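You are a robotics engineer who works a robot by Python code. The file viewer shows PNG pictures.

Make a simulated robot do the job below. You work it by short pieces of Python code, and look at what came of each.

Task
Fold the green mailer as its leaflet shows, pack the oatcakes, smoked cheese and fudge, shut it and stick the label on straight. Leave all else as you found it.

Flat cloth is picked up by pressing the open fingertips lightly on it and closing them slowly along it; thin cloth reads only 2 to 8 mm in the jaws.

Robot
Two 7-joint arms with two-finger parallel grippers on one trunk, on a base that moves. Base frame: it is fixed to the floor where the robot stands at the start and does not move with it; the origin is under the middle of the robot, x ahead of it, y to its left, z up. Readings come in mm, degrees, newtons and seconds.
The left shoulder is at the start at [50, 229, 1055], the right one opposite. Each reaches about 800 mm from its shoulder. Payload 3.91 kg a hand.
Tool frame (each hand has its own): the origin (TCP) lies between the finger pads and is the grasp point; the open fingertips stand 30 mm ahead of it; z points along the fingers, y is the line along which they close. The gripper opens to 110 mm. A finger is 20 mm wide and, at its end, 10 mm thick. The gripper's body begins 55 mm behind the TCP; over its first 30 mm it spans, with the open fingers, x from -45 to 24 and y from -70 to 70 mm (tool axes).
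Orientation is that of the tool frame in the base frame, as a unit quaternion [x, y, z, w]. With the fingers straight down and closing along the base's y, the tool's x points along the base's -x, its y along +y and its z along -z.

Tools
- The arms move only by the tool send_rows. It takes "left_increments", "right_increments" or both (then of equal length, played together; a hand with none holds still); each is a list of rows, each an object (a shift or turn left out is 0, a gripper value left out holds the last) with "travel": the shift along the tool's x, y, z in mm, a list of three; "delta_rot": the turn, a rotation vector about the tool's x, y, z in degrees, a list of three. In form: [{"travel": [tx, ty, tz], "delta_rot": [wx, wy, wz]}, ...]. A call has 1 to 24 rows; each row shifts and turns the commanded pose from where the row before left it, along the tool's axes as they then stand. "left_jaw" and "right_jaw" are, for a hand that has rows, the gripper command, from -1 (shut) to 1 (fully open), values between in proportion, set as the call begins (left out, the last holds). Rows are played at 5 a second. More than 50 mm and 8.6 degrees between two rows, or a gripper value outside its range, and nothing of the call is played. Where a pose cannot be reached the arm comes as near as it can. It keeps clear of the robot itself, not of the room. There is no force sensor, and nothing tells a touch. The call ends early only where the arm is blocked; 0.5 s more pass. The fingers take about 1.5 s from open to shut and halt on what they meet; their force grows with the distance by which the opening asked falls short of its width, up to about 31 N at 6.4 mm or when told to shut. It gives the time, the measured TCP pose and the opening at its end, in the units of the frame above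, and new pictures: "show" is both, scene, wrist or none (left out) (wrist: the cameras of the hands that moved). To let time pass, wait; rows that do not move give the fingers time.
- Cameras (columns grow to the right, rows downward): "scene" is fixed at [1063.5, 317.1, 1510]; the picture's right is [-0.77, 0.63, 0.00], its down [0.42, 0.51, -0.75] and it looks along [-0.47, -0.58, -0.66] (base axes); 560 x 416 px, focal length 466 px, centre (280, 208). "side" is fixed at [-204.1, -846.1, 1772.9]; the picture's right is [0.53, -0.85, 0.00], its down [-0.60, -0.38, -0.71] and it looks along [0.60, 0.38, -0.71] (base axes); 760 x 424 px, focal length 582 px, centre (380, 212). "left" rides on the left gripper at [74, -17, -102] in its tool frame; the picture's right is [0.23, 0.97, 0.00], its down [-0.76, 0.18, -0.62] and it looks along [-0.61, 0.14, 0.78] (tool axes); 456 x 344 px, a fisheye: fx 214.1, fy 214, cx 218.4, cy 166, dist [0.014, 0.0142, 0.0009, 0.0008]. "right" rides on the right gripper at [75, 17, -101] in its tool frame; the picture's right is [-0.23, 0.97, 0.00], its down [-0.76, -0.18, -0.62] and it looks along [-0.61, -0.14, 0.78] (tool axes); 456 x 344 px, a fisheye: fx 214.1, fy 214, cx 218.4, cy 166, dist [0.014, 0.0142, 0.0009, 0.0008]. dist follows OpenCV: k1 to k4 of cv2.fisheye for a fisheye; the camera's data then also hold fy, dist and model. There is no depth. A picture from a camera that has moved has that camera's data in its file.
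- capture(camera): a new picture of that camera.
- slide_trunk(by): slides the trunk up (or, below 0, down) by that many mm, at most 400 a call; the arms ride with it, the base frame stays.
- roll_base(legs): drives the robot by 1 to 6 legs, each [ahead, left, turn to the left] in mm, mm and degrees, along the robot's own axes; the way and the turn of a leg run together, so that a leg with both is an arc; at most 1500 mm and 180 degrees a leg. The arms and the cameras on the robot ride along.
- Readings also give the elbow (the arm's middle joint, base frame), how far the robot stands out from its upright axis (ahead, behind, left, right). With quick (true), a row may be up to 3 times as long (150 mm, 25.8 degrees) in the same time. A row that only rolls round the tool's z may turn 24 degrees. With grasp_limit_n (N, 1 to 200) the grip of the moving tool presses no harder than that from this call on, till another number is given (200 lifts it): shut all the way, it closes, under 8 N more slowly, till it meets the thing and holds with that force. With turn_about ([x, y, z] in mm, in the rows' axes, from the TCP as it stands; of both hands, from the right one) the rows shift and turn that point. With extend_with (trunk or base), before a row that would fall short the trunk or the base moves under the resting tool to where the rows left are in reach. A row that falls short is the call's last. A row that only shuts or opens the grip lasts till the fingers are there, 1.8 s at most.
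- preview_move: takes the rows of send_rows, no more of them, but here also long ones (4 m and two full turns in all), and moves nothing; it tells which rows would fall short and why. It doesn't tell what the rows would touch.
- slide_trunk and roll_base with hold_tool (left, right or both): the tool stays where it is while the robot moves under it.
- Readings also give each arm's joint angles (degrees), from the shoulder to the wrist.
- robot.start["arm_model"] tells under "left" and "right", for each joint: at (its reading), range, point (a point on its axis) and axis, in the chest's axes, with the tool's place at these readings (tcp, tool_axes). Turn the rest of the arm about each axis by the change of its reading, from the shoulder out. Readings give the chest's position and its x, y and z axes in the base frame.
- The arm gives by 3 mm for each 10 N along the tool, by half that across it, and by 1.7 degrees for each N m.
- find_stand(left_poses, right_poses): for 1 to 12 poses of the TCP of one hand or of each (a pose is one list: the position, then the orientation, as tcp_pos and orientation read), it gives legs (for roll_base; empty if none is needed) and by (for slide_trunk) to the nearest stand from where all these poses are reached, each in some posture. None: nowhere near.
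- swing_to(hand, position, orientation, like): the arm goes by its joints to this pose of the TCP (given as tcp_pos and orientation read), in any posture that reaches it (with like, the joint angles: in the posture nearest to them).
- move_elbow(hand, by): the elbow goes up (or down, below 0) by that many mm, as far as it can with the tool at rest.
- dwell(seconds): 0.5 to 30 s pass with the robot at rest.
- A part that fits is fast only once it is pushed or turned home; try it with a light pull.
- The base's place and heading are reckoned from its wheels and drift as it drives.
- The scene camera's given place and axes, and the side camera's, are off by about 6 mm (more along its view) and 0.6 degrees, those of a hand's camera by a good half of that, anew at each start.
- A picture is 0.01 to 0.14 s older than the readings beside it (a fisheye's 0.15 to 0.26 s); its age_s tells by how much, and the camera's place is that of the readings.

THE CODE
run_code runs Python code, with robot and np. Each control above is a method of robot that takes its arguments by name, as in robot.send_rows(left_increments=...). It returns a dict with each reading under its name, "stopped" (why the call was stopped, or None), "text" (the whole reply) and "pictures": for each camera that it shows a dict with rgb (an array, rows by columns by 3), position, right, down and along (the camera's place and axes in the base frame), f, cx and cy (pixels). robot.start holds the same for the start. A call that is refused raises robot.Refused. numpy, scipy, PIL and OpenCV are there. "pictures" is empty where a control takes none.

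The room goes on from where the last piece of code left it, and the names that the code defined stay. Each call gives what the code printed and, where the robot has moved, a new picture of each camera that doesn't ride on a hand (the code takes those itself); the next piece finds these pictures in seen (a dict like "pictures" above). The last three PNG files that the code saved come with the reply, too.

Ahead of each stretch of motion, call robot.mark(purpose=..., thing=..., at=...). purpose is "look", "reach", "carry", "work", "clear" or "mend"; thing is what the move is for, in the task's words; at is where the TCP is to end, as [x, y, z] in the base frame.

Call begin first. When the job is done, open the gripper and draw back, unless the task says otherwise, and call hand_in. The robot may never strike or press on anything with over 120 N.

Request:
begin()

```text
The code runs in /workdir/runs/start0.
time: 0.0
left_tcp_pos: [476.0, 69.3, 970.1]
left_orientation: [0.0, 1.0, -0.001, 0.0]
left_gripper_width: 110.0
left_joint angles: [100.5, 23.0, -85.4, 88.0, -80.5, 99.0, -113.8]
left_elbow: [337.1, 329.9, 1110.1]
right_tcp_pos: [363.3, -204.9, 968.3]
right_orientation: [0.0, 1.0, 0.0, 0.0]
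right_gripper_width: 110.0
right_joint angles: [79.9, 50.1, -56.5, 122.1, -81.5, 115.2, -108.0]
right_elbow: [260.3, -456.6, 1029.4]
trunk travel left (down, up): [-275.0, 228.0]
robot x, y, heading: [-3.3, -0.2, -0.2]
stands out: [521.0, 295.0, 393.0, 525.0]
chest position: [0.3, 0.1, 1054.2]
chest axes: [[1.0, 0.0, 0.0], [0.0, 1.0, 0.0], [0.0, 0.0, 1.0]]
at 0 s; pictures: scene, side
```

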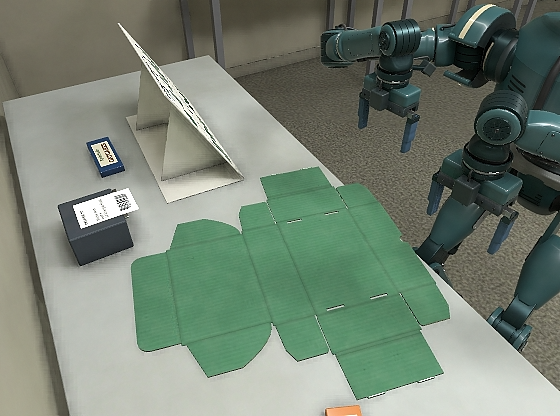

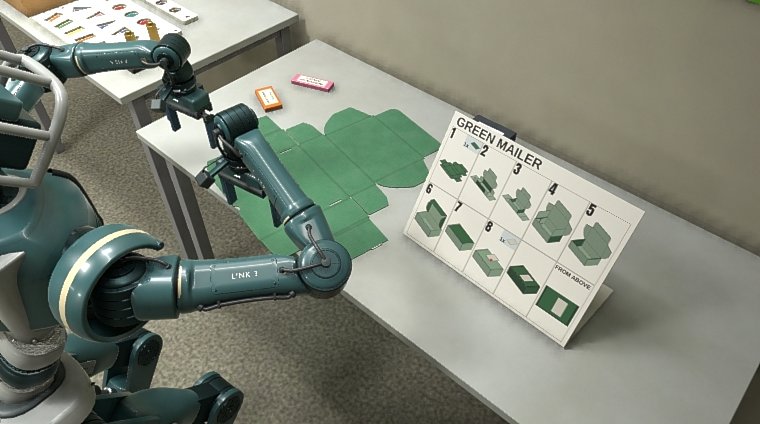

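```python
import os, json
from PIL import Image
print(os.getcwd())
print(robot.start.keys())
for k,v in robot.start.items():
    if k not in ('pictures','text'): print(k, v)
P={}
for c in ['scene','side','left','right']:
    r=robot.capture(camera=c)
    p=r['pictures'][c]; P[c]=p
    print(c,{k:v for k,v in p.items() if k!='rgb'})
def up(rgb,box=None,s=3,name='a.png'):
    im=Image.fromarray(np.asarray(rgb).astype(np.uint8))
    if box: im=im.crop(box)
    im=im.resize((int(im.width*s),int(im.height*s)),Image.LANCZOS); im.save(name); return im
up(P['side']['rgb'],(390,90,660,360),5,'leaf.png')
up(P['left']['rgb'],None,2,'l.png')
up(P['right']['rgb'],None,2,'r.png')
```

```text
/workdir/runs/start0
dict_keys(['stopped', 'text', 'time', 'left_tcp_pos', 'left_orientation', 'left_gripper_width', 'left_joint angles', 'left_elbow', 'right_tcp_pos', 'right_orientation', 'right_gripper_width', 'right_joint angles', 'right_elbow', 'trunk travel left (down, up)', 'robot x, y, heading', 'stands out', 'chest position', 'chest axes', 'pictures', 'arm_model'])
stopped None
time 0.0
left_tcp_pos [476.0, 69.3, 970.1]
left_orientation [0.0, 1.0, -0.001, 0.0]
left_gripper_width 110.0
left_joint angles [100.5, 23.0, -85.4, 88.0, -80.5, 99.0, -113.8]
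left_elbow [337.1, 329.9, 1110.1]
right_tcp_pos [363.3, -204.9, 968.3]
right_orientation [0.0, 1.0, 0.0, 0.0]
right_gripper_width 110.0
right_joint angles [79.9, 50.1, -56.5, 122.1, -81.5, 115.2, -108.0]
right_elbow [260.3, -456.6, 1029.4]
trunk travel left (down, up) [-275.0, 228.0]
robot x, y, heading [-3.3, -0.2, -0.2]
stands out [521.0, 295.0, 393.0, 525.0]
chest position [0.3, 0.1, 1054.2]
chest axes [[1.0, 0.0, 0.0], [0.0, 1.0, 0.0], [0.0, 0.0, 1.0]]
arm_model {'left': {'at': [100.52, 22.99, -85.36, 87.99, -80.52, 99.0, -113.85], 'range': [[-66.0, 170.0], [-23.0, 147.0], [-147.0, 147.0], [2.0, 144.0], [-164.0, 164.0], [-115.0, 115.0], [-172.0, 172.0]], 'point': [[50.0, 164.6, 0.0], [50.0, 229.0, 0.0], [134.2, 265.3, 15.6], [337.9, 331.7, 55.1], [394.1, 253.5, 73.4], [475.6, 69.2, 105.3], [475.6, 69.2, 50.3]], 'axis': [[0.0, -1.0, 0.0], [-0.1826, 0.0, 0.9832], [-0.9051, -0.3906, -0.1681], [0.2131, -0.0744, -0.9742], [-0.3995, 0.9033, -0.1564], [0.9145, 0.4045, 0.0], [0.0, 0.0, 1.0]], 'slides': [False, False, False, False, False, False, False], 'tcp': [475.6, 69.2, -84.7], 'tool_axes': [[-1.0, -0.0002, 0.0], [-0.0002, 1.0, 0.0], [0.0, 0.0, -1.0]]}, 'right': {'at': [79.9, 50.08, -56.49, 122.14, -81.48, 115.16, -107.96], 'range': [[-66.0, 170.0], [-23.0, 147.0], [-147.0, 147.0], [2.0, 144.0], [-164.0, 164.0], [-115.0, 115.0], [-172.0, 172.0]], 'point': [[50.0, -164.6, 0.0], [50.0, -229.0, 0.0], [108.7, -300.3, -10.5], [260.4, -456.1, -26.3], [305.6, -380.7, 17.2], [362.5, -205.0, 104.0], [362.5, -205.0, 49.0]], 'axis': [[0.0, -1.0, 0.0], [-0.1753, 0.0, -0.9845], [0.6317, -0.767, -0.1125], [-0.2706, -0.3542, 0.8951], [0.279, 0.8611, 0.4251], [-0.9513, 0.3083, -0.0001], [0.0001, -0.0002, -1.0]], 'slides': [False, False, False, False, False, False, False], 'tcp': [362.5,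 -205.1, -86.0], 'tool_axes': [[-1.0, 0.0, -0.0001], [0.0, 1.0, -0.0002], [0.0001, -0.0002, -1.0]]}}
scene {'position': array([1063.5,  317.1, 1510. ]), 'right': array([-0.7744,  0.6327,  0.    ]), 'down': array([ 0.4206,  0.5147, -0.7471]), 'along': array([-0.4727, -0.5786, -0.6647]), 'f': 466.1, 'cx': 280.0, 'cy': 208.0, 'age_s': 0.074}
side {'position': array([-204.1, -846.1, 1772.9]), 'right': array([ 0.5328, -0.8463,  0.    ]), 'down': array([-0.599 , -0.3771, -0.7064]), 'along': array([ 0.5978,  0.3763, -0.7079]), 'f': 582.5, 'cx': 380.0, 'cy': 212.0, 'age_s': 0.099}
left {'position': array([ 400.1,   52.2, 1070.5]), 'right': array([-2.290e-01,  9.734e-01,  3.000e-04]), 'down': array([0.762 , 0.1791, 0.6223]), 'along': array([ 0.6057,  0.1428, -0.7828]), 'f': 214.1, 'cx': 218.4, 'cy': 166.0, 'fy': 214.0, 'dist': array([0.014 , 0.0142, 0.0009, 0.0008]), 'model': 'fisheye', 'age_s': 0.174}
right {'position': array([ 289.7, -189.4, 1071.8]), 'right': array([2.254e-01, 9.743e-01, 3.000e-04]), 'down': array([ 0.7618, -0.1765,  0.6234]), 'along': array([ 0.6074, -0.1403, -0.7819]), 'f': 214.1, 'cx': 218.4, 'cy': 166.0, 'fy': 214.0, 'dist': array([0.014 , 0.0142, 0.0009, 0.0008]), 'model': 'fisheye', 'age_s': 0.198}
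at 0 s; pictures: leaf.png, l.png, r.png
```

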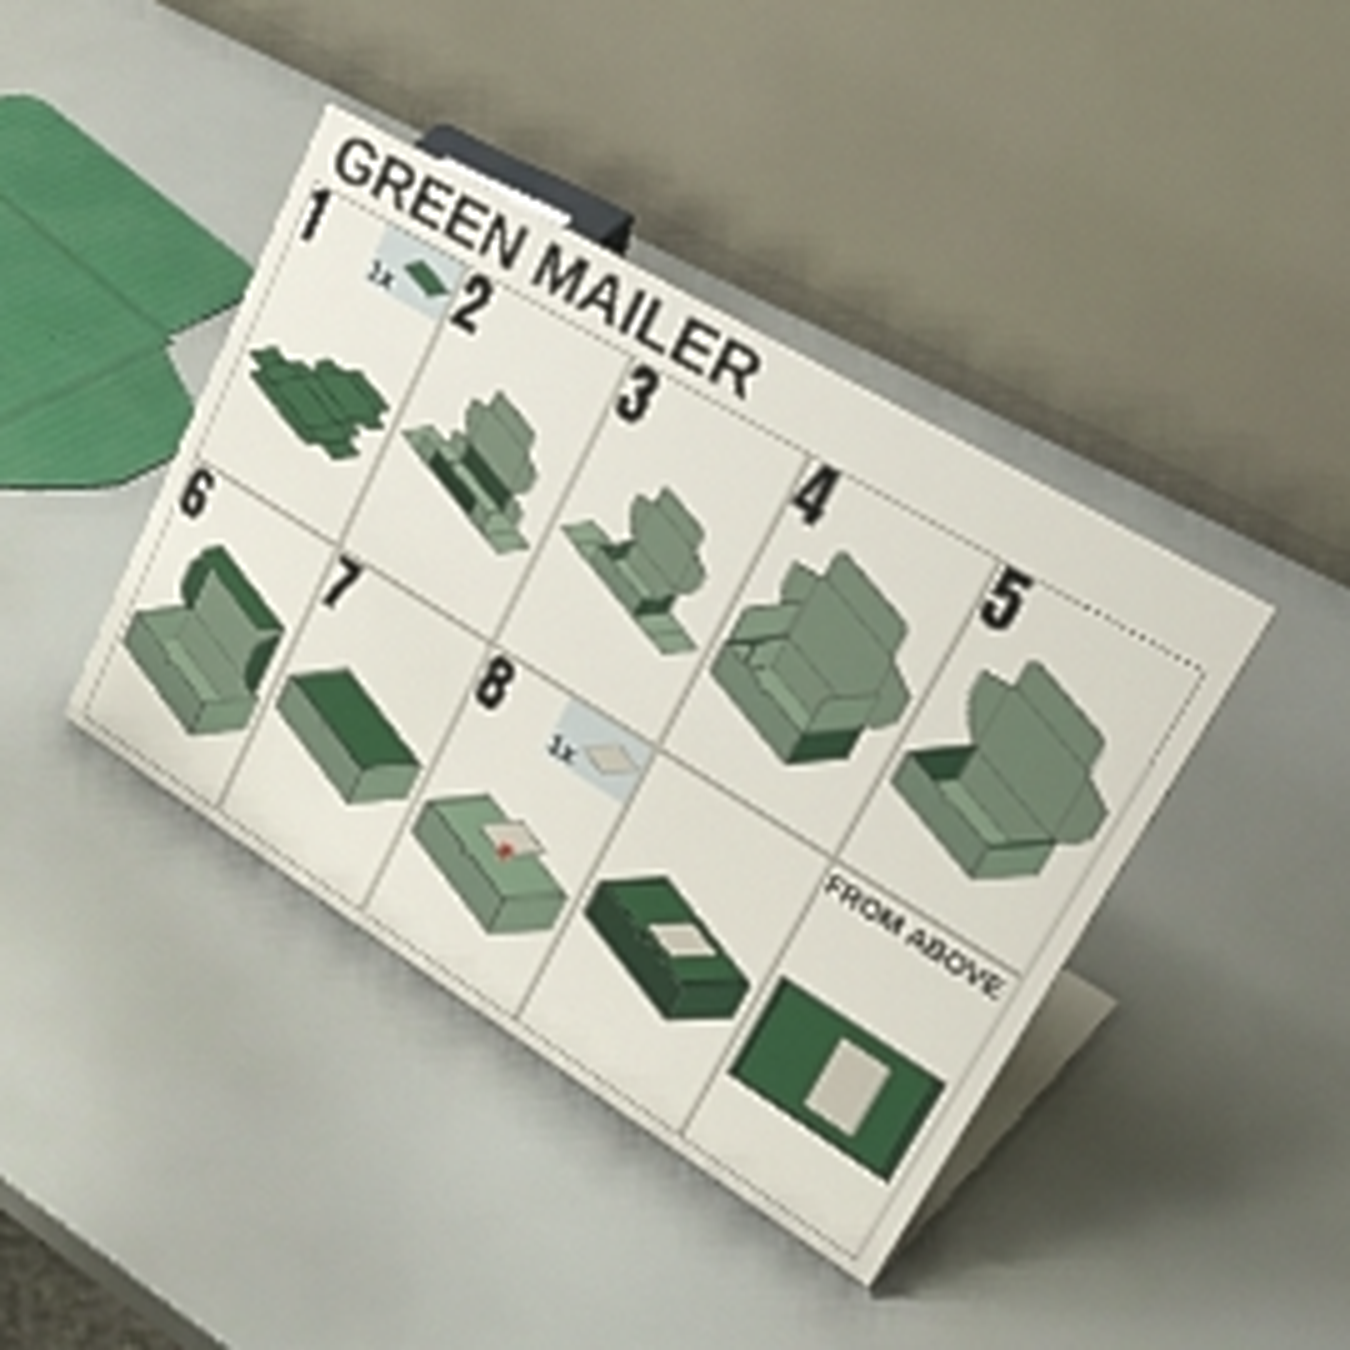

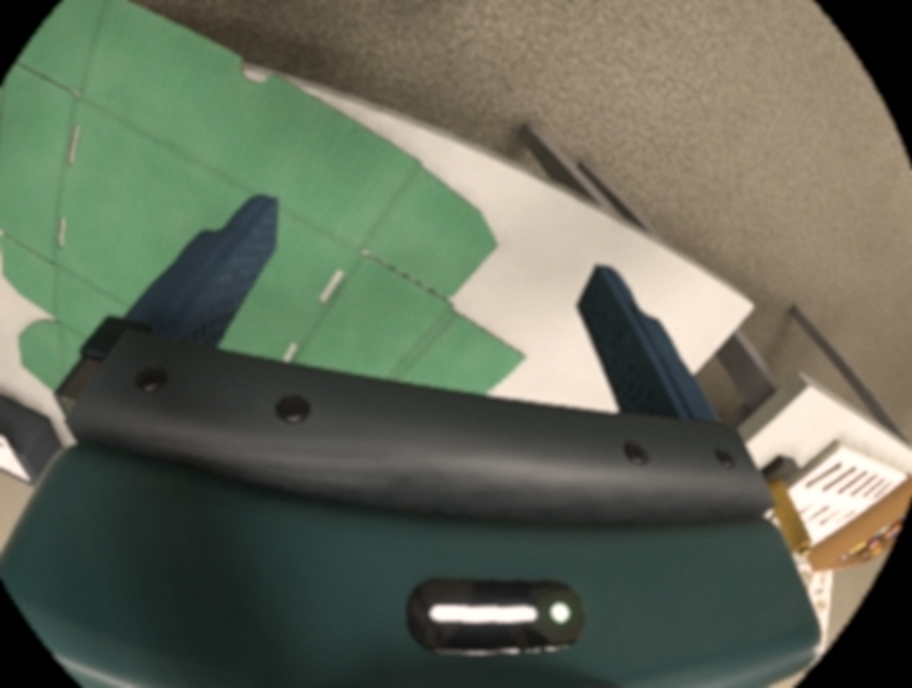

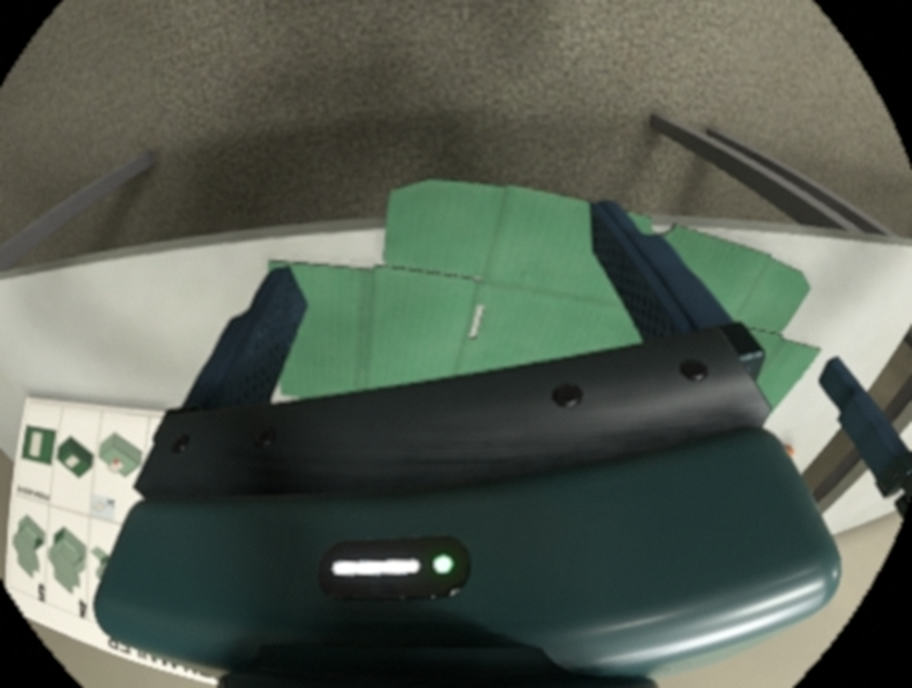

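```python
import cv2
def avg(c,n=8):
    ims=[]
    for i in range(n):
        p=robot.capture(camera=c)['pictures'][c]; ims.append(p['rgb'].astype(float))
    q=dict(p); q['rgb']=np.mean(ims,0); return q
for c in ['scene','side','left','right']: P[c]=avg(c,8)
P0=dict(P)
print(robot.capture(camera='scene')['time'] if 'time' in robot.capture(camera='scene') else '')
src=np.float32([[390+330/5,90+103/5],[390+1275/5,90+607/5],[390+873/5,90+1287/5],[390+68/5,90+716/5]])
dst=np.float32([[0,0],[1600,0],[1600,1100],[0,1100]])
H=cv2.getPerspectiveTransform(src-0.5,dst)
w=cv2.warpPerspective(P['side']['rgb'].astype(np.float32),H,(1600,1100),flags=cv2.INTER_LANCZOS4)
Image.fromarray(np.clip(w,0,255).astype(np.uint8)).save('leaf.png')
up(P['scene']['rgb'],None,3,'scene.png')
up(P['side']['rgb'],(130,30,530,330),4,'side.png')
```

```text
at 0 s; pictures: leaf.png, scene.png, side.png
```

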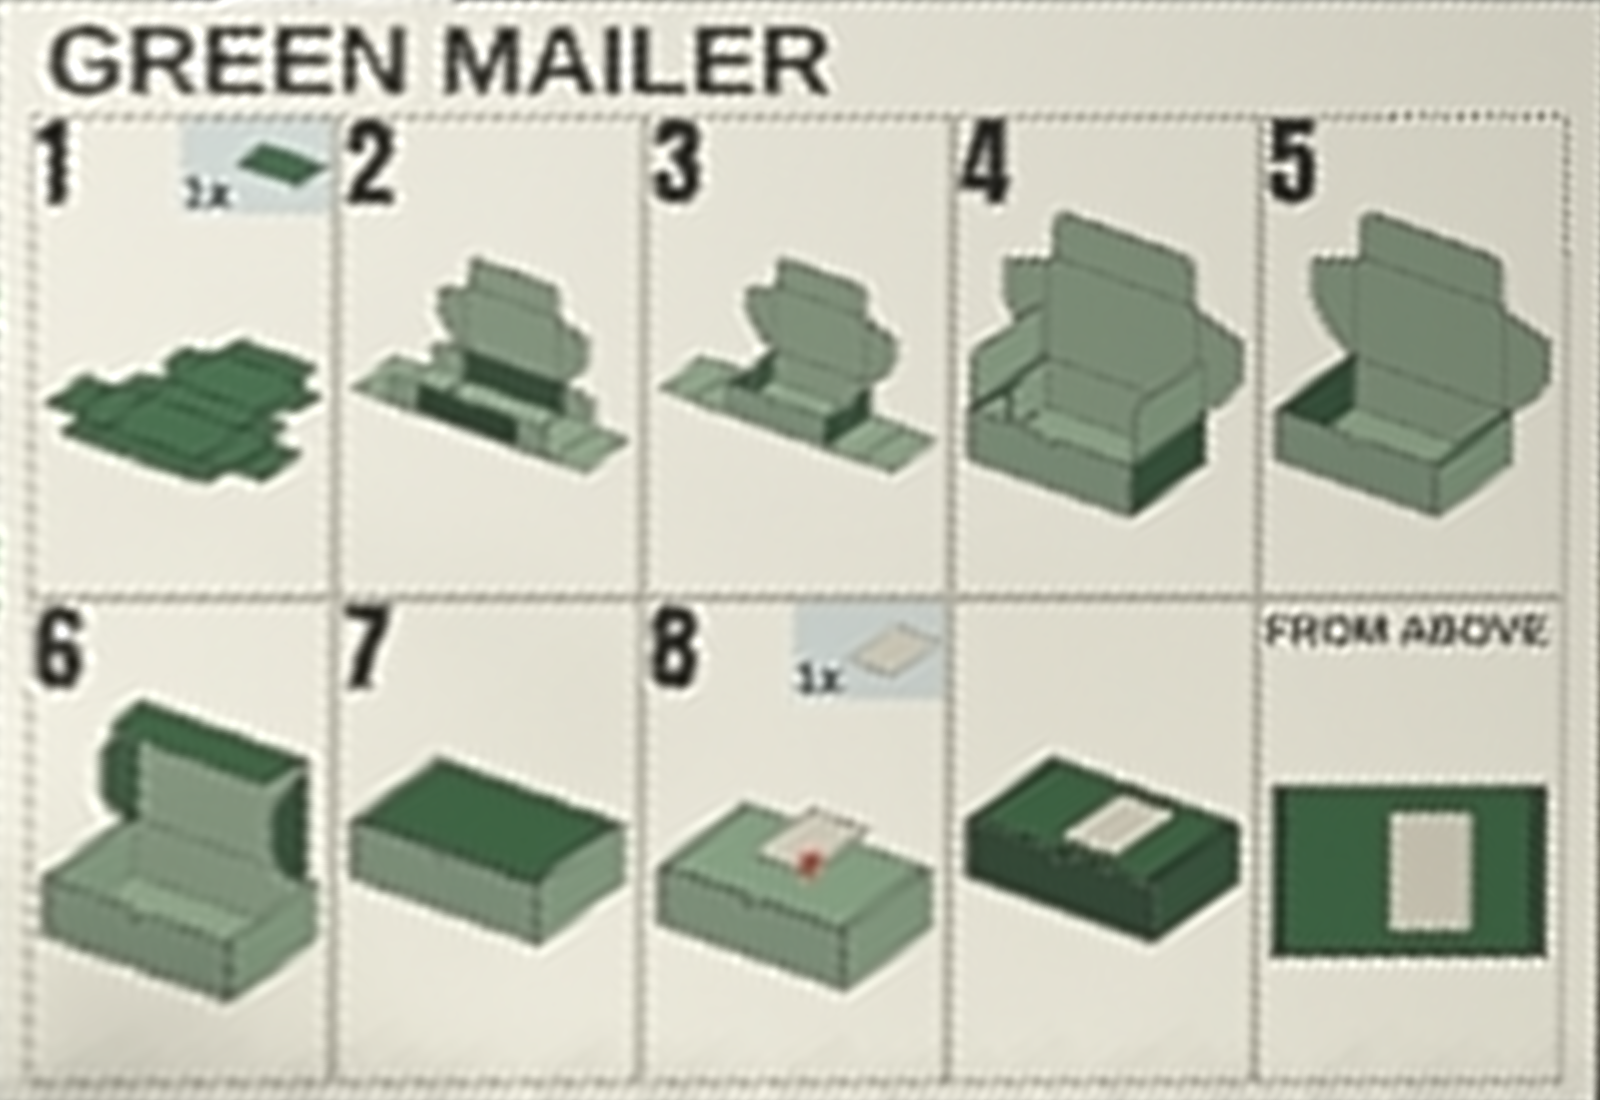

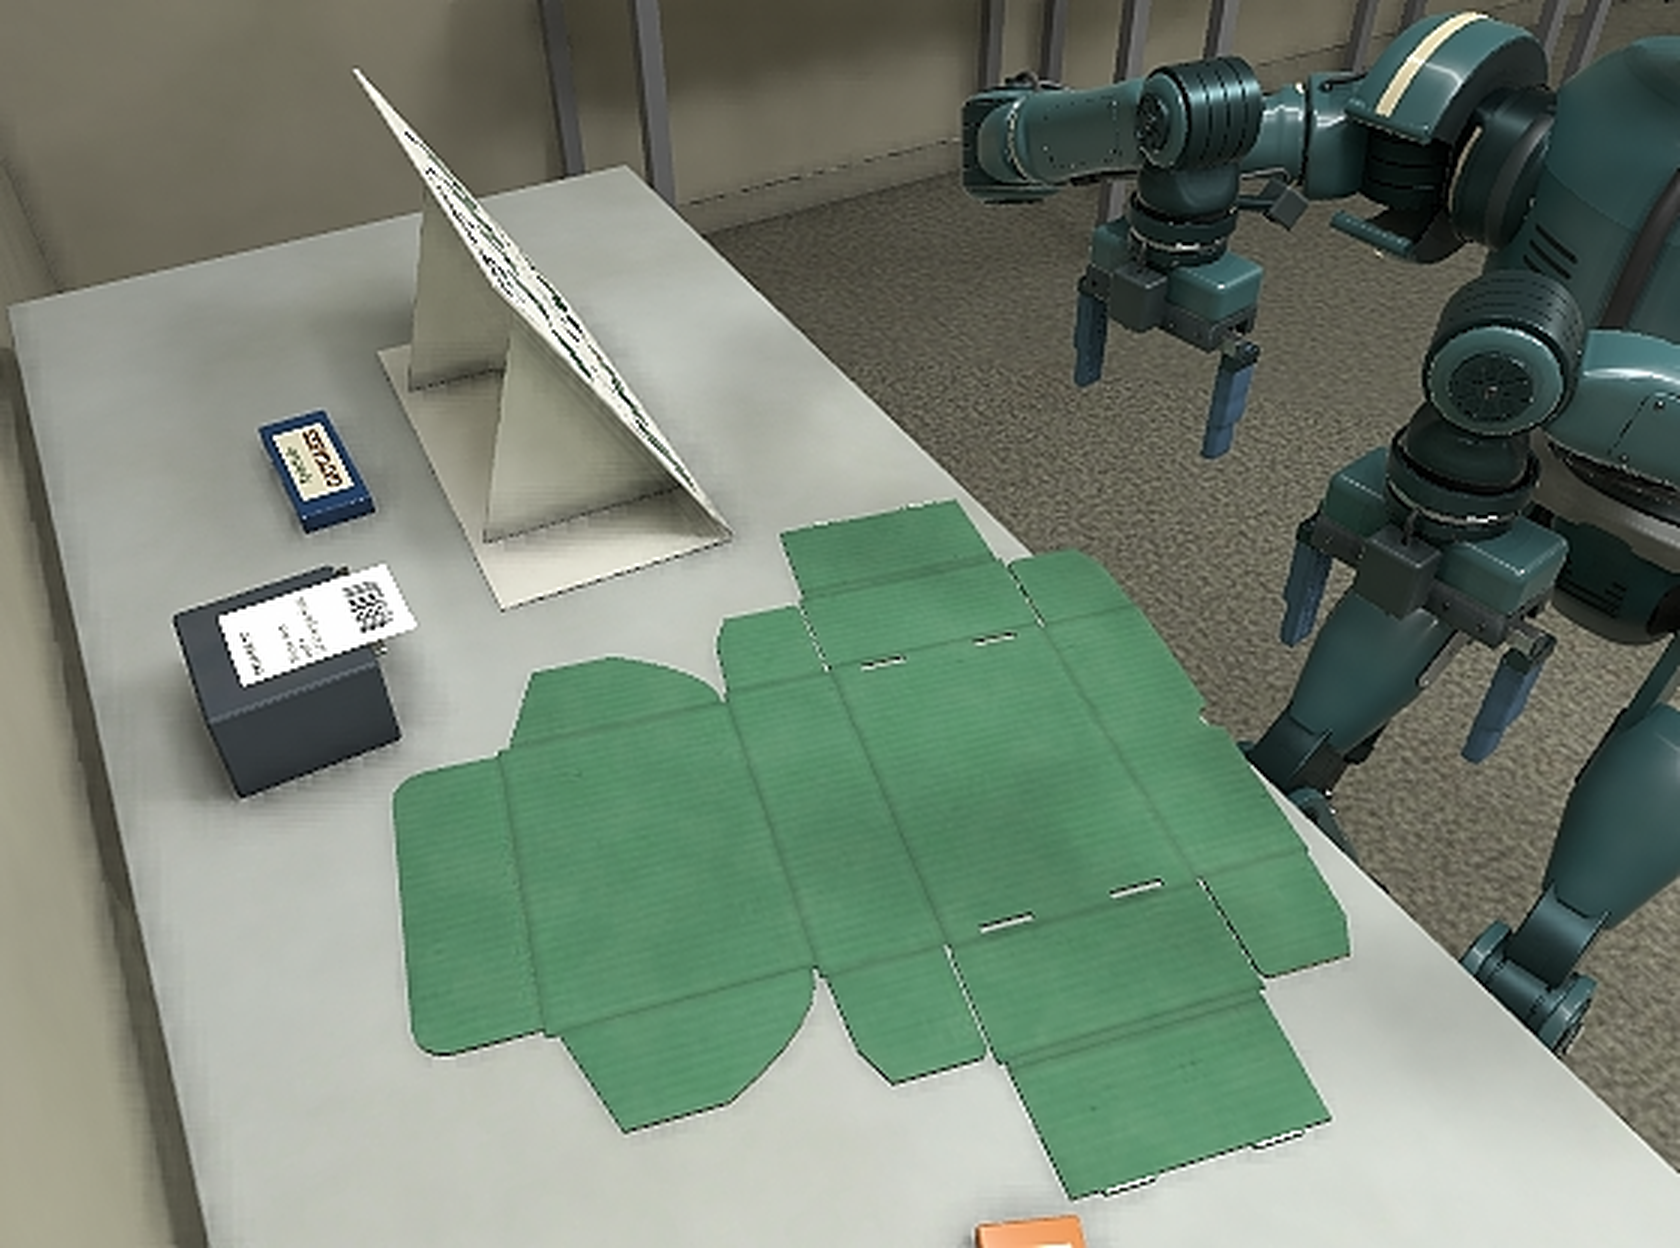

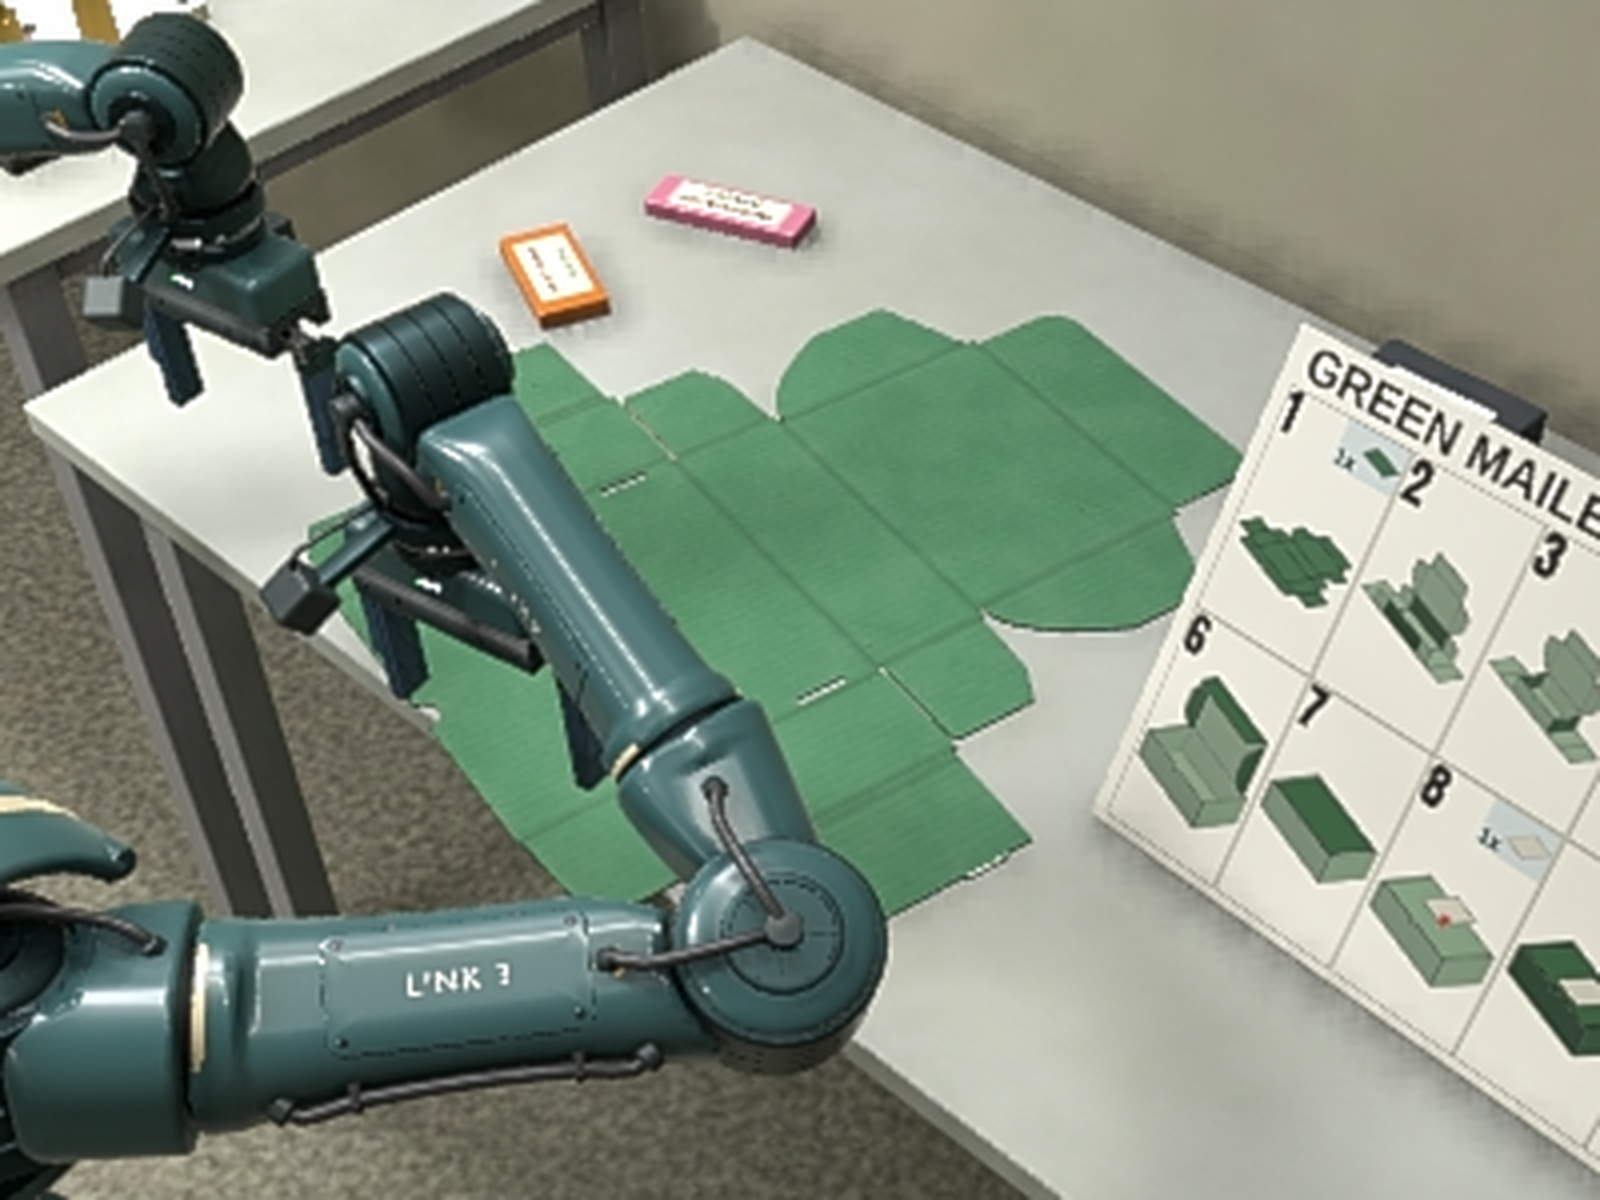

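```python
from scipy.spatial.transform import Rotation as Rot
from scipy.optimize import least_squares
np.set_printoptions(precision=1,suppress=True,linewidth=160)
def camR(p):
    M=np.array([p['right'],p['down'],p['along']],float); u,s,vt=np.linalg.svd(M); return u@vt
def proj(p,X):
    X=np.asarray(X,float); c=(X-np.asarray(p['position']))@camR(p).T
    if p.get('model')=='fisheye':
        r=np.hypot(c[...,0],c[...,1])+1e-12; th=np.arctan2(r,c[...,2]); k=p['dist']
        td=th*(1+k[0]*th**2+k[1]*th**4+k[2]*th**6+k[3]*th**8)
        return np.stack([p['cx']+p['f']*td*c[...,0]/r,p['cy']+p['fy']*td*c[...,1]/r],-1)
    return np.stack([p['cx']+p['f']*c[...,0]/c[...,2],p['cy']+p['f']*c[...,1]/c[...,2]],-1)
def ray(p,uv):
    x=(uv[0]-p['cx'])/p['f']; y=(uv[1]-p['cy'])/p.get('fy',p['f'])
    if p.get('model')=='fisheye':
        td=np.hypot(x,y)+1e-12; th=td;k=p['dist']
        for i in range(30): th=td/(1+k[0]*th**2+k[1]*th**4+k[2]*th**6+k[3]*th**8)*0.5+0.5*th
        d=np.array([np.sin(th)*x/td,np.sin(th)*y/td,np.cos(th)])
    else: d=np.array([x,y,1.]); d/=np.linalg.norm(d)
    return camR(p).T@d
def onz(p,uv,z):
    d=ray(p,uv);o=np.asarray(p['position'],float); return o+d*(z-o[2])/d[2]
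def tri(*obs):
    A=np.zeros((3,3));b=np.zeros(3)
    for p,uv in obs:
        d=ray(p,uv);M=np.eye(3)-np.outer(d,d);A+=M;b+=M@np.asarray(p['position'],float)
    X=np.linalg.solve(A,b)
    return X,[np.round(proj(p,X)-np.array(uv),1) for p,uv in obs]
sc=lambda u,v:np.array([u/3,v/3]); sd=lambda u,v:np.array([130+u/4,30+v/4]); h2=lambda u,v:np.array([u/2,v/2])
cor={'A':((627,1132),(883,310)),'B':((817,968),(778,418)),'C':((724,700),(983,610)),'D':((780,533),(1032,841)),'E':((505,752),(1175,512)),'F':((883,662),(821,690)),'G':((1007,922),(622,483)),'H':((1072,1198),(548,343))}
for k,(a,b) in cor.items():
    print(k,tri((P['scene'],sc(*a)),(P['side'],sd(*b))))
print('left front slot',tri((P['scene'],sc(1137,888)),(P['left'],h2(331,286))))
print('left front ear corner',tri((P['scene'],sc(1350,955)),(P['left'],h2(497,243))))
print('right front slot',tri((P['scene'],sc(995,638)),(P['left'],h2(73,144)),(P['right'],h2(477,322))))
print('left inner corner',tri((P['scene'],sc(1332,1119)),(P['left'],h2(525,356)),(P['right'],h2(820,348))))
print('right inner corner',tri((P['scene'],sc(955,499)),(P['right'],h2(269,260))))
# fingertips
for nm,X in [('R tip -y',[363.3,-204.9-60,938.3]),('R tip +y',[363.3,-204.9+60,938.3]),('L tip -y',[476,69.3-60,940.1]),('L tip +y',[476,69.3+60,940.1])]:
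    print(nm,proj(P['scene'],X)*3,(proj(P['side'],X)-[130,30])*4,proj(P['left'],X)*2,proj(P['right'],X)*2)
```

```text
A (array([913.7, -44.8, 815.6]), [array([0., 0.]), array([ 0., -0.])])
B (array([771.8, -58.5, 818.3]), [array([0.9, 0.2]), array([ 0.6, -0.1])])
C (array([ 684.3, -275.1,  816.9]), [array([0.2, 0.1]), array([ 0.2, -0.1])])
D (array([ 538.3, -400.6,  817.5]), [array([0.4, 0.1]), array([ 0.4, -0.1])])
E (array([ 828.2, -328.6,  816.7]), [array([0.1, 0. ]), array([ 0.1, -0. ])])
F (array([ 573.2, -233. ,  818.2]), [array([0.3, 0. ]), array([ 0.2, -0.1])])
G (array([662.9, -12.6, 817.4]), [array([0.7, 0.1]), array([ 0.5, -0. ])])
H (array([757. , 129.8, 815.7]), [array([0.2, 0. ]), array([ 0.1, -0. ])])
left front slot (array([578.1,  14.7, 808.8]), [array([-0.2, -0.1]), array([ 0.3, -0. ])])
left front ear corner (array([517.3, 125.5, 807.1]), [array([-1.8, -0.6]), array([ 2.3, -0.3])])
right front slot (array([ 489.8, -203.3,  811.5]), [array([0.1, 1.1]), array([-1.7, -0.5]), array([0.5, 0.1])])
left inner corner (array([614.7, 180.7, 804.1]), [array([-3.9, -0.4]), array([0.7, 0.3]), array([ 1.7, -1.1])])
right inner corner (array([ 399.4, -341. ,  816.8]), [array([1.2, 1.3]), array([-2.3,  1.9])])
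R tip -y [1072.2  401.2] [615.5 789.8] [-178.9  -10.4] [290.  296.4]
R tip +y [1197.2  473.7] [431.8 699.2] [-54.4 -57.7] [604.5 234. ]
L tip -y [1276.  658.] [360.8 477.5] [269.4 244.4] [827.9 373.1]
L tip +y [1454.3  773.9] [208.4 408.4] [585.8 307.4] [936.3 337.1]
at 0 s; pictures: none, as the robot has not moved
```

```python
from PIL import ImageDraw
def crop(p,c,half=20,s=10,marks=None,grid=True):
    cx,cy=int(round(c[0])),int(round(c[1]))
    hx,hy=(half,half) if np.isscalar(half) else half
    im=Image.fromarray(np.clip(p['rgb'],0,255).astype(np.uint8)).crop((cx-hx,cy-hy,cx+hx,cy+hy)).resize((2*hx*s,2*hy*s),Image.BICUBIC)
    d=ImageDraw.Draw(im)
    if grid:
        st=10 if s>=5 else 20
        for u in range((cx-hx)//st*st+st,cx+hx,st):
            d.line([((u-cx+hx)*s,0),((u-cx+hx)*s,8)],fill=(255,255,0)); d.text(((u-cx+hx)*s+2,8),str(u),fill=(255,255,0))
        for v in range((cy-hy)//st*st+st,cy+hy,st):
            d.line([(0,(v-cy+hy)*s),(8,(v-cy+hy)*s)],fill=(255,255,0)); d.text((10,(v-cy+hy)*s-5),str(v),fill=(255,255,0))
    if marks is not None:
        for m in marks:
            m=np.atleast_2d(m); q=[((u-cx+hx)*s,(v-cy+hy)*s) for u,v in m]
            if len(q)==1: d.ellipse([q[0][0]-2,q[0][1]-2,q[0][0]+2,q[0][1]+2],fill=(255,0,0))
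            else: d.line(q,fill=(255,0,0))
    return im
def mosaic(ims,cols,name):
    w=max(i.width for i in ims);h=max(i.height for i in ims);rows=(len(ims)+cols-1)//cols
    M=Image.new('RGB',(w*cols,h*rows))
    for k,i in enumerate(ims): M.paste(i,((k%cols)*w,(k//cols)*h))
    M.save(name)
mosaic([crop(P['scene'],c) for c in [(362,125),(405,148),(432,210),(492,250)]]+[crop(P['side'],c) for c in [(278,224),(231,202),(214,146),(176,128)]],4,'a.png')
mosaic([crop(P['left'],c,30,7) for c in [(130,110),(303,145)]]+[crop(P['right'],c,30,7) for c in [(143,145),(303,112)]],4,'b.png')
```

```text
at 0 s; pictures: a.png, b.png
```

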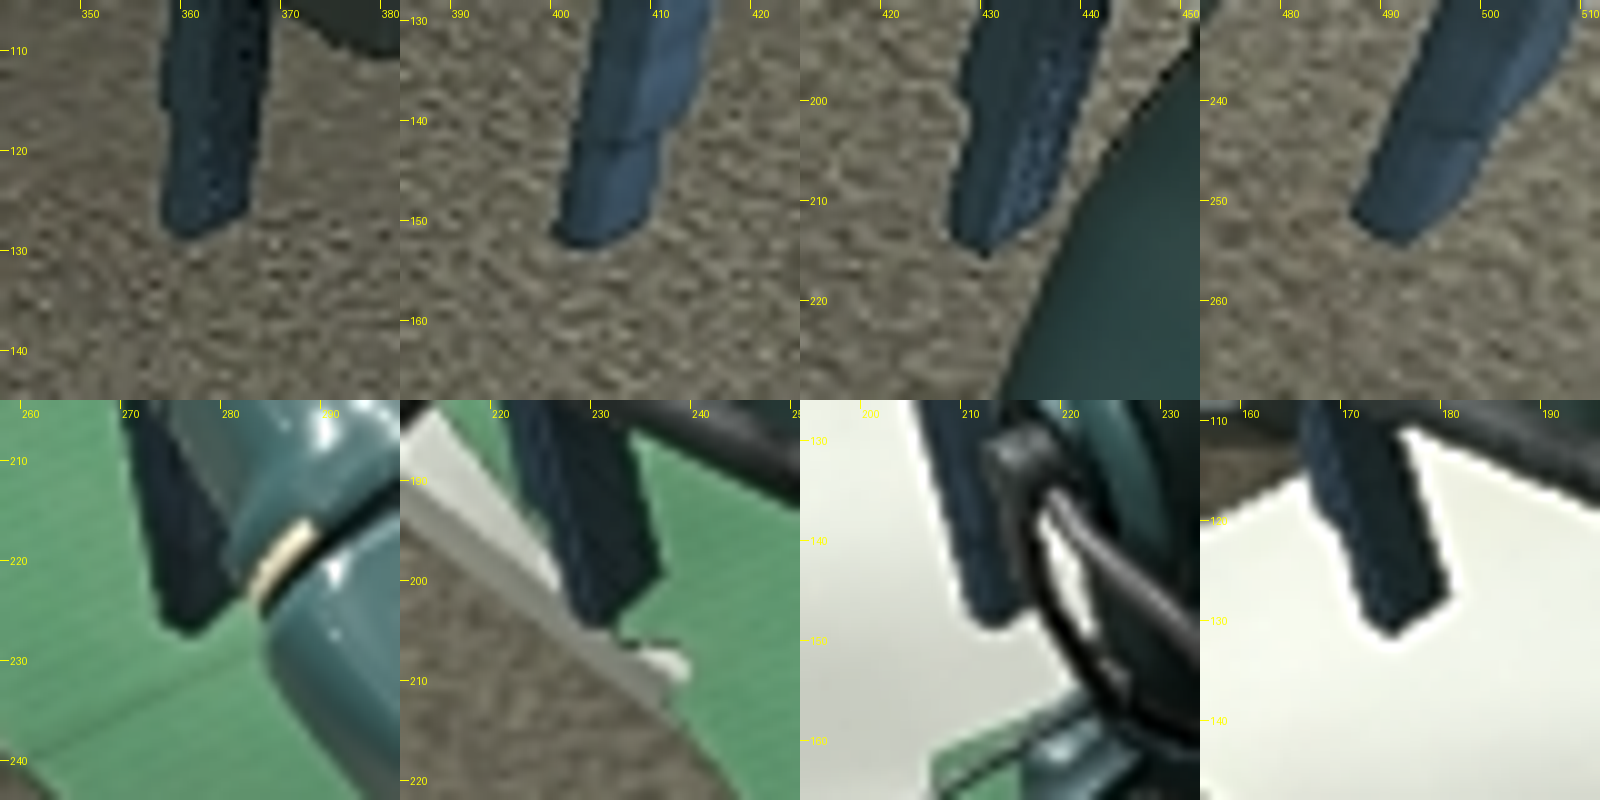

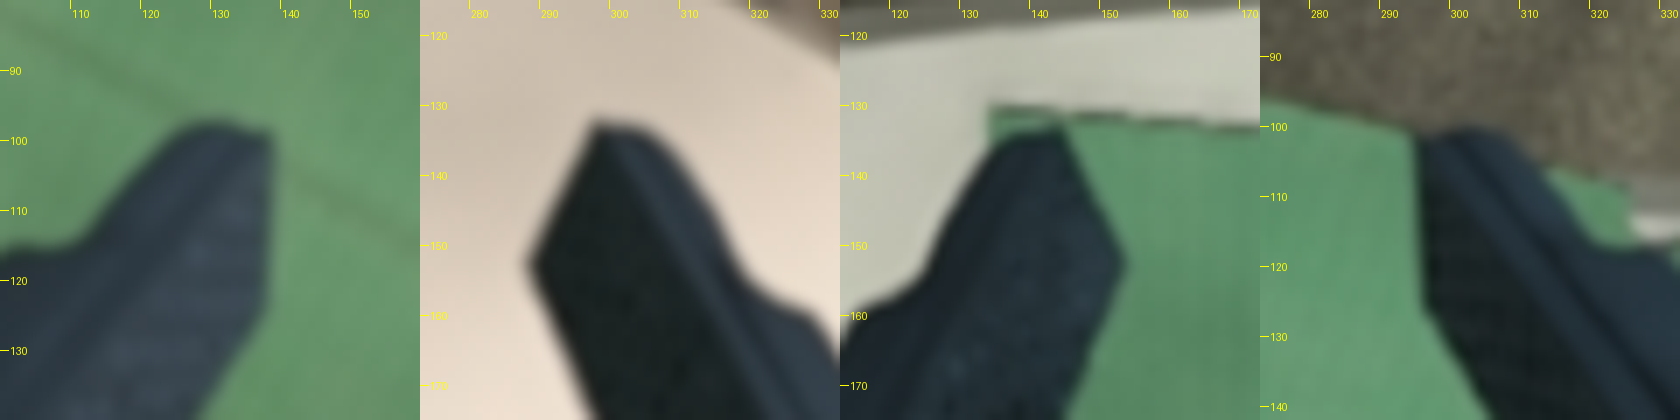

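```python
def adj(p,d):
    # d: rotvec (deg, camera axes), shift (mm, camera axes)
    R=camR(p); q=dict(p); R2=Rot.from_rotvec(np.radians(d[:3])).as_matrix()@R
    q['right'],q['down'],q['along']=R2; q['position']=np.asarray(p['position'],float)+R.T@d[3:]; return q
Lt=np.array([476.0,69.3,970.1]);Rt=np.array([363.3,-204.9,968.3])
known=[('left',Lt+[-10,-55,-30],(139,98.5)),('left',Lt+[10,-55,-30],(138,124)),('left',Lt+[-10,55,-30],(297.5,132)),('left',Lt+[10,55,-30],(288,152.5)),
('right',Rt+[-10,-55,-30],(144.5,132.5)),('right',Rt+[10,-55,-30],(154,152.5)),('right',Rt+[-10,55,-30],(294.5,101)),('right',Rt+[10,55,-30],(296,126)),
('scene',Rt+[10,-55,-30],(361.7,129)),('scene',Rt+[-10,-55,-30],(367,126.2)),('scene',Rt+[10,55,-30],(400,151.5)),('scene',Lt+[10,-55,-30],(430.5,215.7)),('scene',Lt+[-10,-55,-30],(436.7,211.5)),('scene',Lt+[10,55,-30],(486.7,251.7)),
('side',Rt+[-10,55,-30],(231,205)),('side',Rt+[10,55,-30],(237.3,199.5)),('side',Lt+[-10,55,-30],(175,132)),('side',Lt+[10,55,-30],(181.3,127.7))]
for c,X,uv in known: print(c,proj(P0[c],X)-uv)
pts=[{'scene':sc(*a),'side':sd(*b)} for a,b in cor.values()]
pts+=[{'scene':sc(1137,888),'left':h2(331,286)},{'scene':sc(1350,955),'left':h2(497,243)},{'scene':sc(995,638),'left':h2(73,144),'right':h2(477,322)},{'scene':sc(1332,1119),'left':h2(525,356),'right':h2(820,348)},{'scene':sc(955,499),'right':np.array([134,129.7])},
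{'scene':sc(883,662),'left':h2(62,232)},{'scene':sc(1201,879),'left':h2(364,252)},{'scene':sc(1044,626),'left':h2(79,94),'right':h2(480,279)}]
cams=['scene','side','left','right']
def res(x):
    C={c:adj(P0[c],x[6*i:6*i+6]) for i,c in enumerate(cams)}; h=x[24]; r=[]
    for i,c in enumerate(cams):
        k=1 if i<2 else .55
        r+=list(x[6*i:6*i+3]/(.45*k))+list(x[6*i+3:6*i+6]/(np.array([4,4,8])*k))
    for c,X,uv in known: r+=list((proj(C[c],X)-uv)/(0.7 if c in('scene','side') else 1.2))
    for j,o in enumerate(pts):
        X=np.r_[x[25+2*j:27+2*j],h]
        for c,uv in o.items(): r+=list((proj(C[c],X)-uv)/0.5)
    return np.array(r)
x0=np.r_[np.zeros(24),812,np.concatenate([onz(P0['scene'],o['scene'],812)[:2] for o in pts])]
s=least_squares(res,x0,loss='soft_l1'); x=s.x
print(np.round(x[:24].reshape(4,6),2).tolist(),x[24],np.sqrt(np.linalg.inv(s.jac.T@s.jac)[24,24])); print(res(x))
CAL={c:x[6*i:6*i+6] for i,c in enumerate(cams)}; H0=x[24]
def ortho(p,z,xr,yr,s=2,grid=50,fr=None):
    xs=np.arange(xr[1],xr[0],-1/s); ys=np.arange(yr[1],yr[0],-1/s)
    X,Y=np.meshgrid(xs,ys,indexing='ij'); W=np.stack([X,Y,np.full_like(X,z)],-1)
    if fr is not None: W=fr(W)
    uv=proj(p,W).astype(np.float32)-0.5
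    im=cv2.remap(np.asarray(p['rgb'],np.float32),uv[...,0],uv[...,1],cv2.INTER_CUBIC)
    im=Image.fromarray(np.clip(im,0,255).astype(np.uint8)); d=ImageDraw.Draw(im)
    if grid:
        for gx in np.arange(np.ceil(xr[0]/grid)*grid,xr[1],grid):
            d.text((0,(xr[1]-gx)*s-5),str(int(gx)),fill=(255,255,0))
            for gy in np.arange(np.ceil(yr[0]/grid)*grid,yr[1],grid):
                u,v=(yr[1]-gy)*s,(xr[1]-gx)*s; d.line([(u-3,v),(u+3,v)],fill=(255,0,0)); d.line([(u,v-3),(u,v+3)],fill=(255,0,0))
        for gy in np.arange(np.ceil(yr[0]/grid)*grid,yr[1],grid): d.text(((yr[1]-gy)*s-8,0),str(int(gy)),fill=(255,255,0))
    return im
C0={c:adj(P0[c],CAL[c]) for c in cams}
ortho(C0['scene'],H0,(300,1150),(-950,450),1.2).save('a.png')
ortho(C0['side'],H0,(300,1150),(-950,450),1.2).save('b.png')
```

```text
left [ 2.9 12.1]
left [ 2.9 11.2]
left [-5.   9.8]
left [-5.7 10. ]
right [1.  3.6]
right [1.5 4.6]
right [0.6 4.4]
right [0.2 4. ]
scene [-5.8  7.2]
scene [-4.9  6.9]
scene [-5.9  7.1]
scene [-6.4  7.5]
scene [-5.6  6.9]
scene [-8.1  7.4]
side [5.5 3.6]
side [5.8 3.3]
side [5.5 3. ]
side [5.5 2.9]
[[0.59, 0.29, -0.3, -5.16, 3.07, 6.47], [0.32, -0.21, -0.12, 6.17, 0.94, 1.64], [0.14, 0.0, -0.22, -0.79, 6.25, 7.43], [0.26, 0.02, 0.06, 0.66, 2.37, 0.72]] 800.5185853584545 1.0332834528788228
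[ 1.3  0.7 -0.7 -1.3  0.8  0.8  0.7 -0.5 -0.3  1.5  0.2  0.2  0.6  0.  -0.9 -0.4  2.8  1.7  1.1  0.1  0.2  0.3  1.1  0.2  0.5 -0.1  0.3  0.6 -0.7 -0.7 -1.7
  0.7  0.1 -0.6  0.5  0.4  0.  -0.1 -0.3 -0.2 -1.1 -0.   0.2 -0.5 -0.4 -0.4  0.5  0.5  1.6 -0.5 -0.5  0.2 -0.   0.3  0.5 -0.1 -0.1 -0.6 -0.1 -0.8 -0.3 -0.3
 -0.9 -0.6  0.4  0.6  1.3  1.3 -0.1 -0.1 -0.2  0.   0.3 -0.4  0.2 -0.4 -0.3 -0.1 -0.4  0.2  0.1  0.6  0.2  0.6  0.4  0.4  0.8  0.7 -0.3 -0.2 -0.9 -0.5  0.4
  0.5 -0.5 -0.  -0.1 -1.3  0.4  0.6  0.   0.5  0.6  0.  -0.7 -0.1 -0.4 -0.5  1.1  0.4 -0.   0.1  1.5  0.3 -0.4  0.7  0.1  0.6 -0.4 -0.  -0.2  1.6 -0.2 -0.6
 -0.9 -1.7 -0.2 -0.3  1.3  0.1]
at 0 s; pictures: a.png, b.png
```

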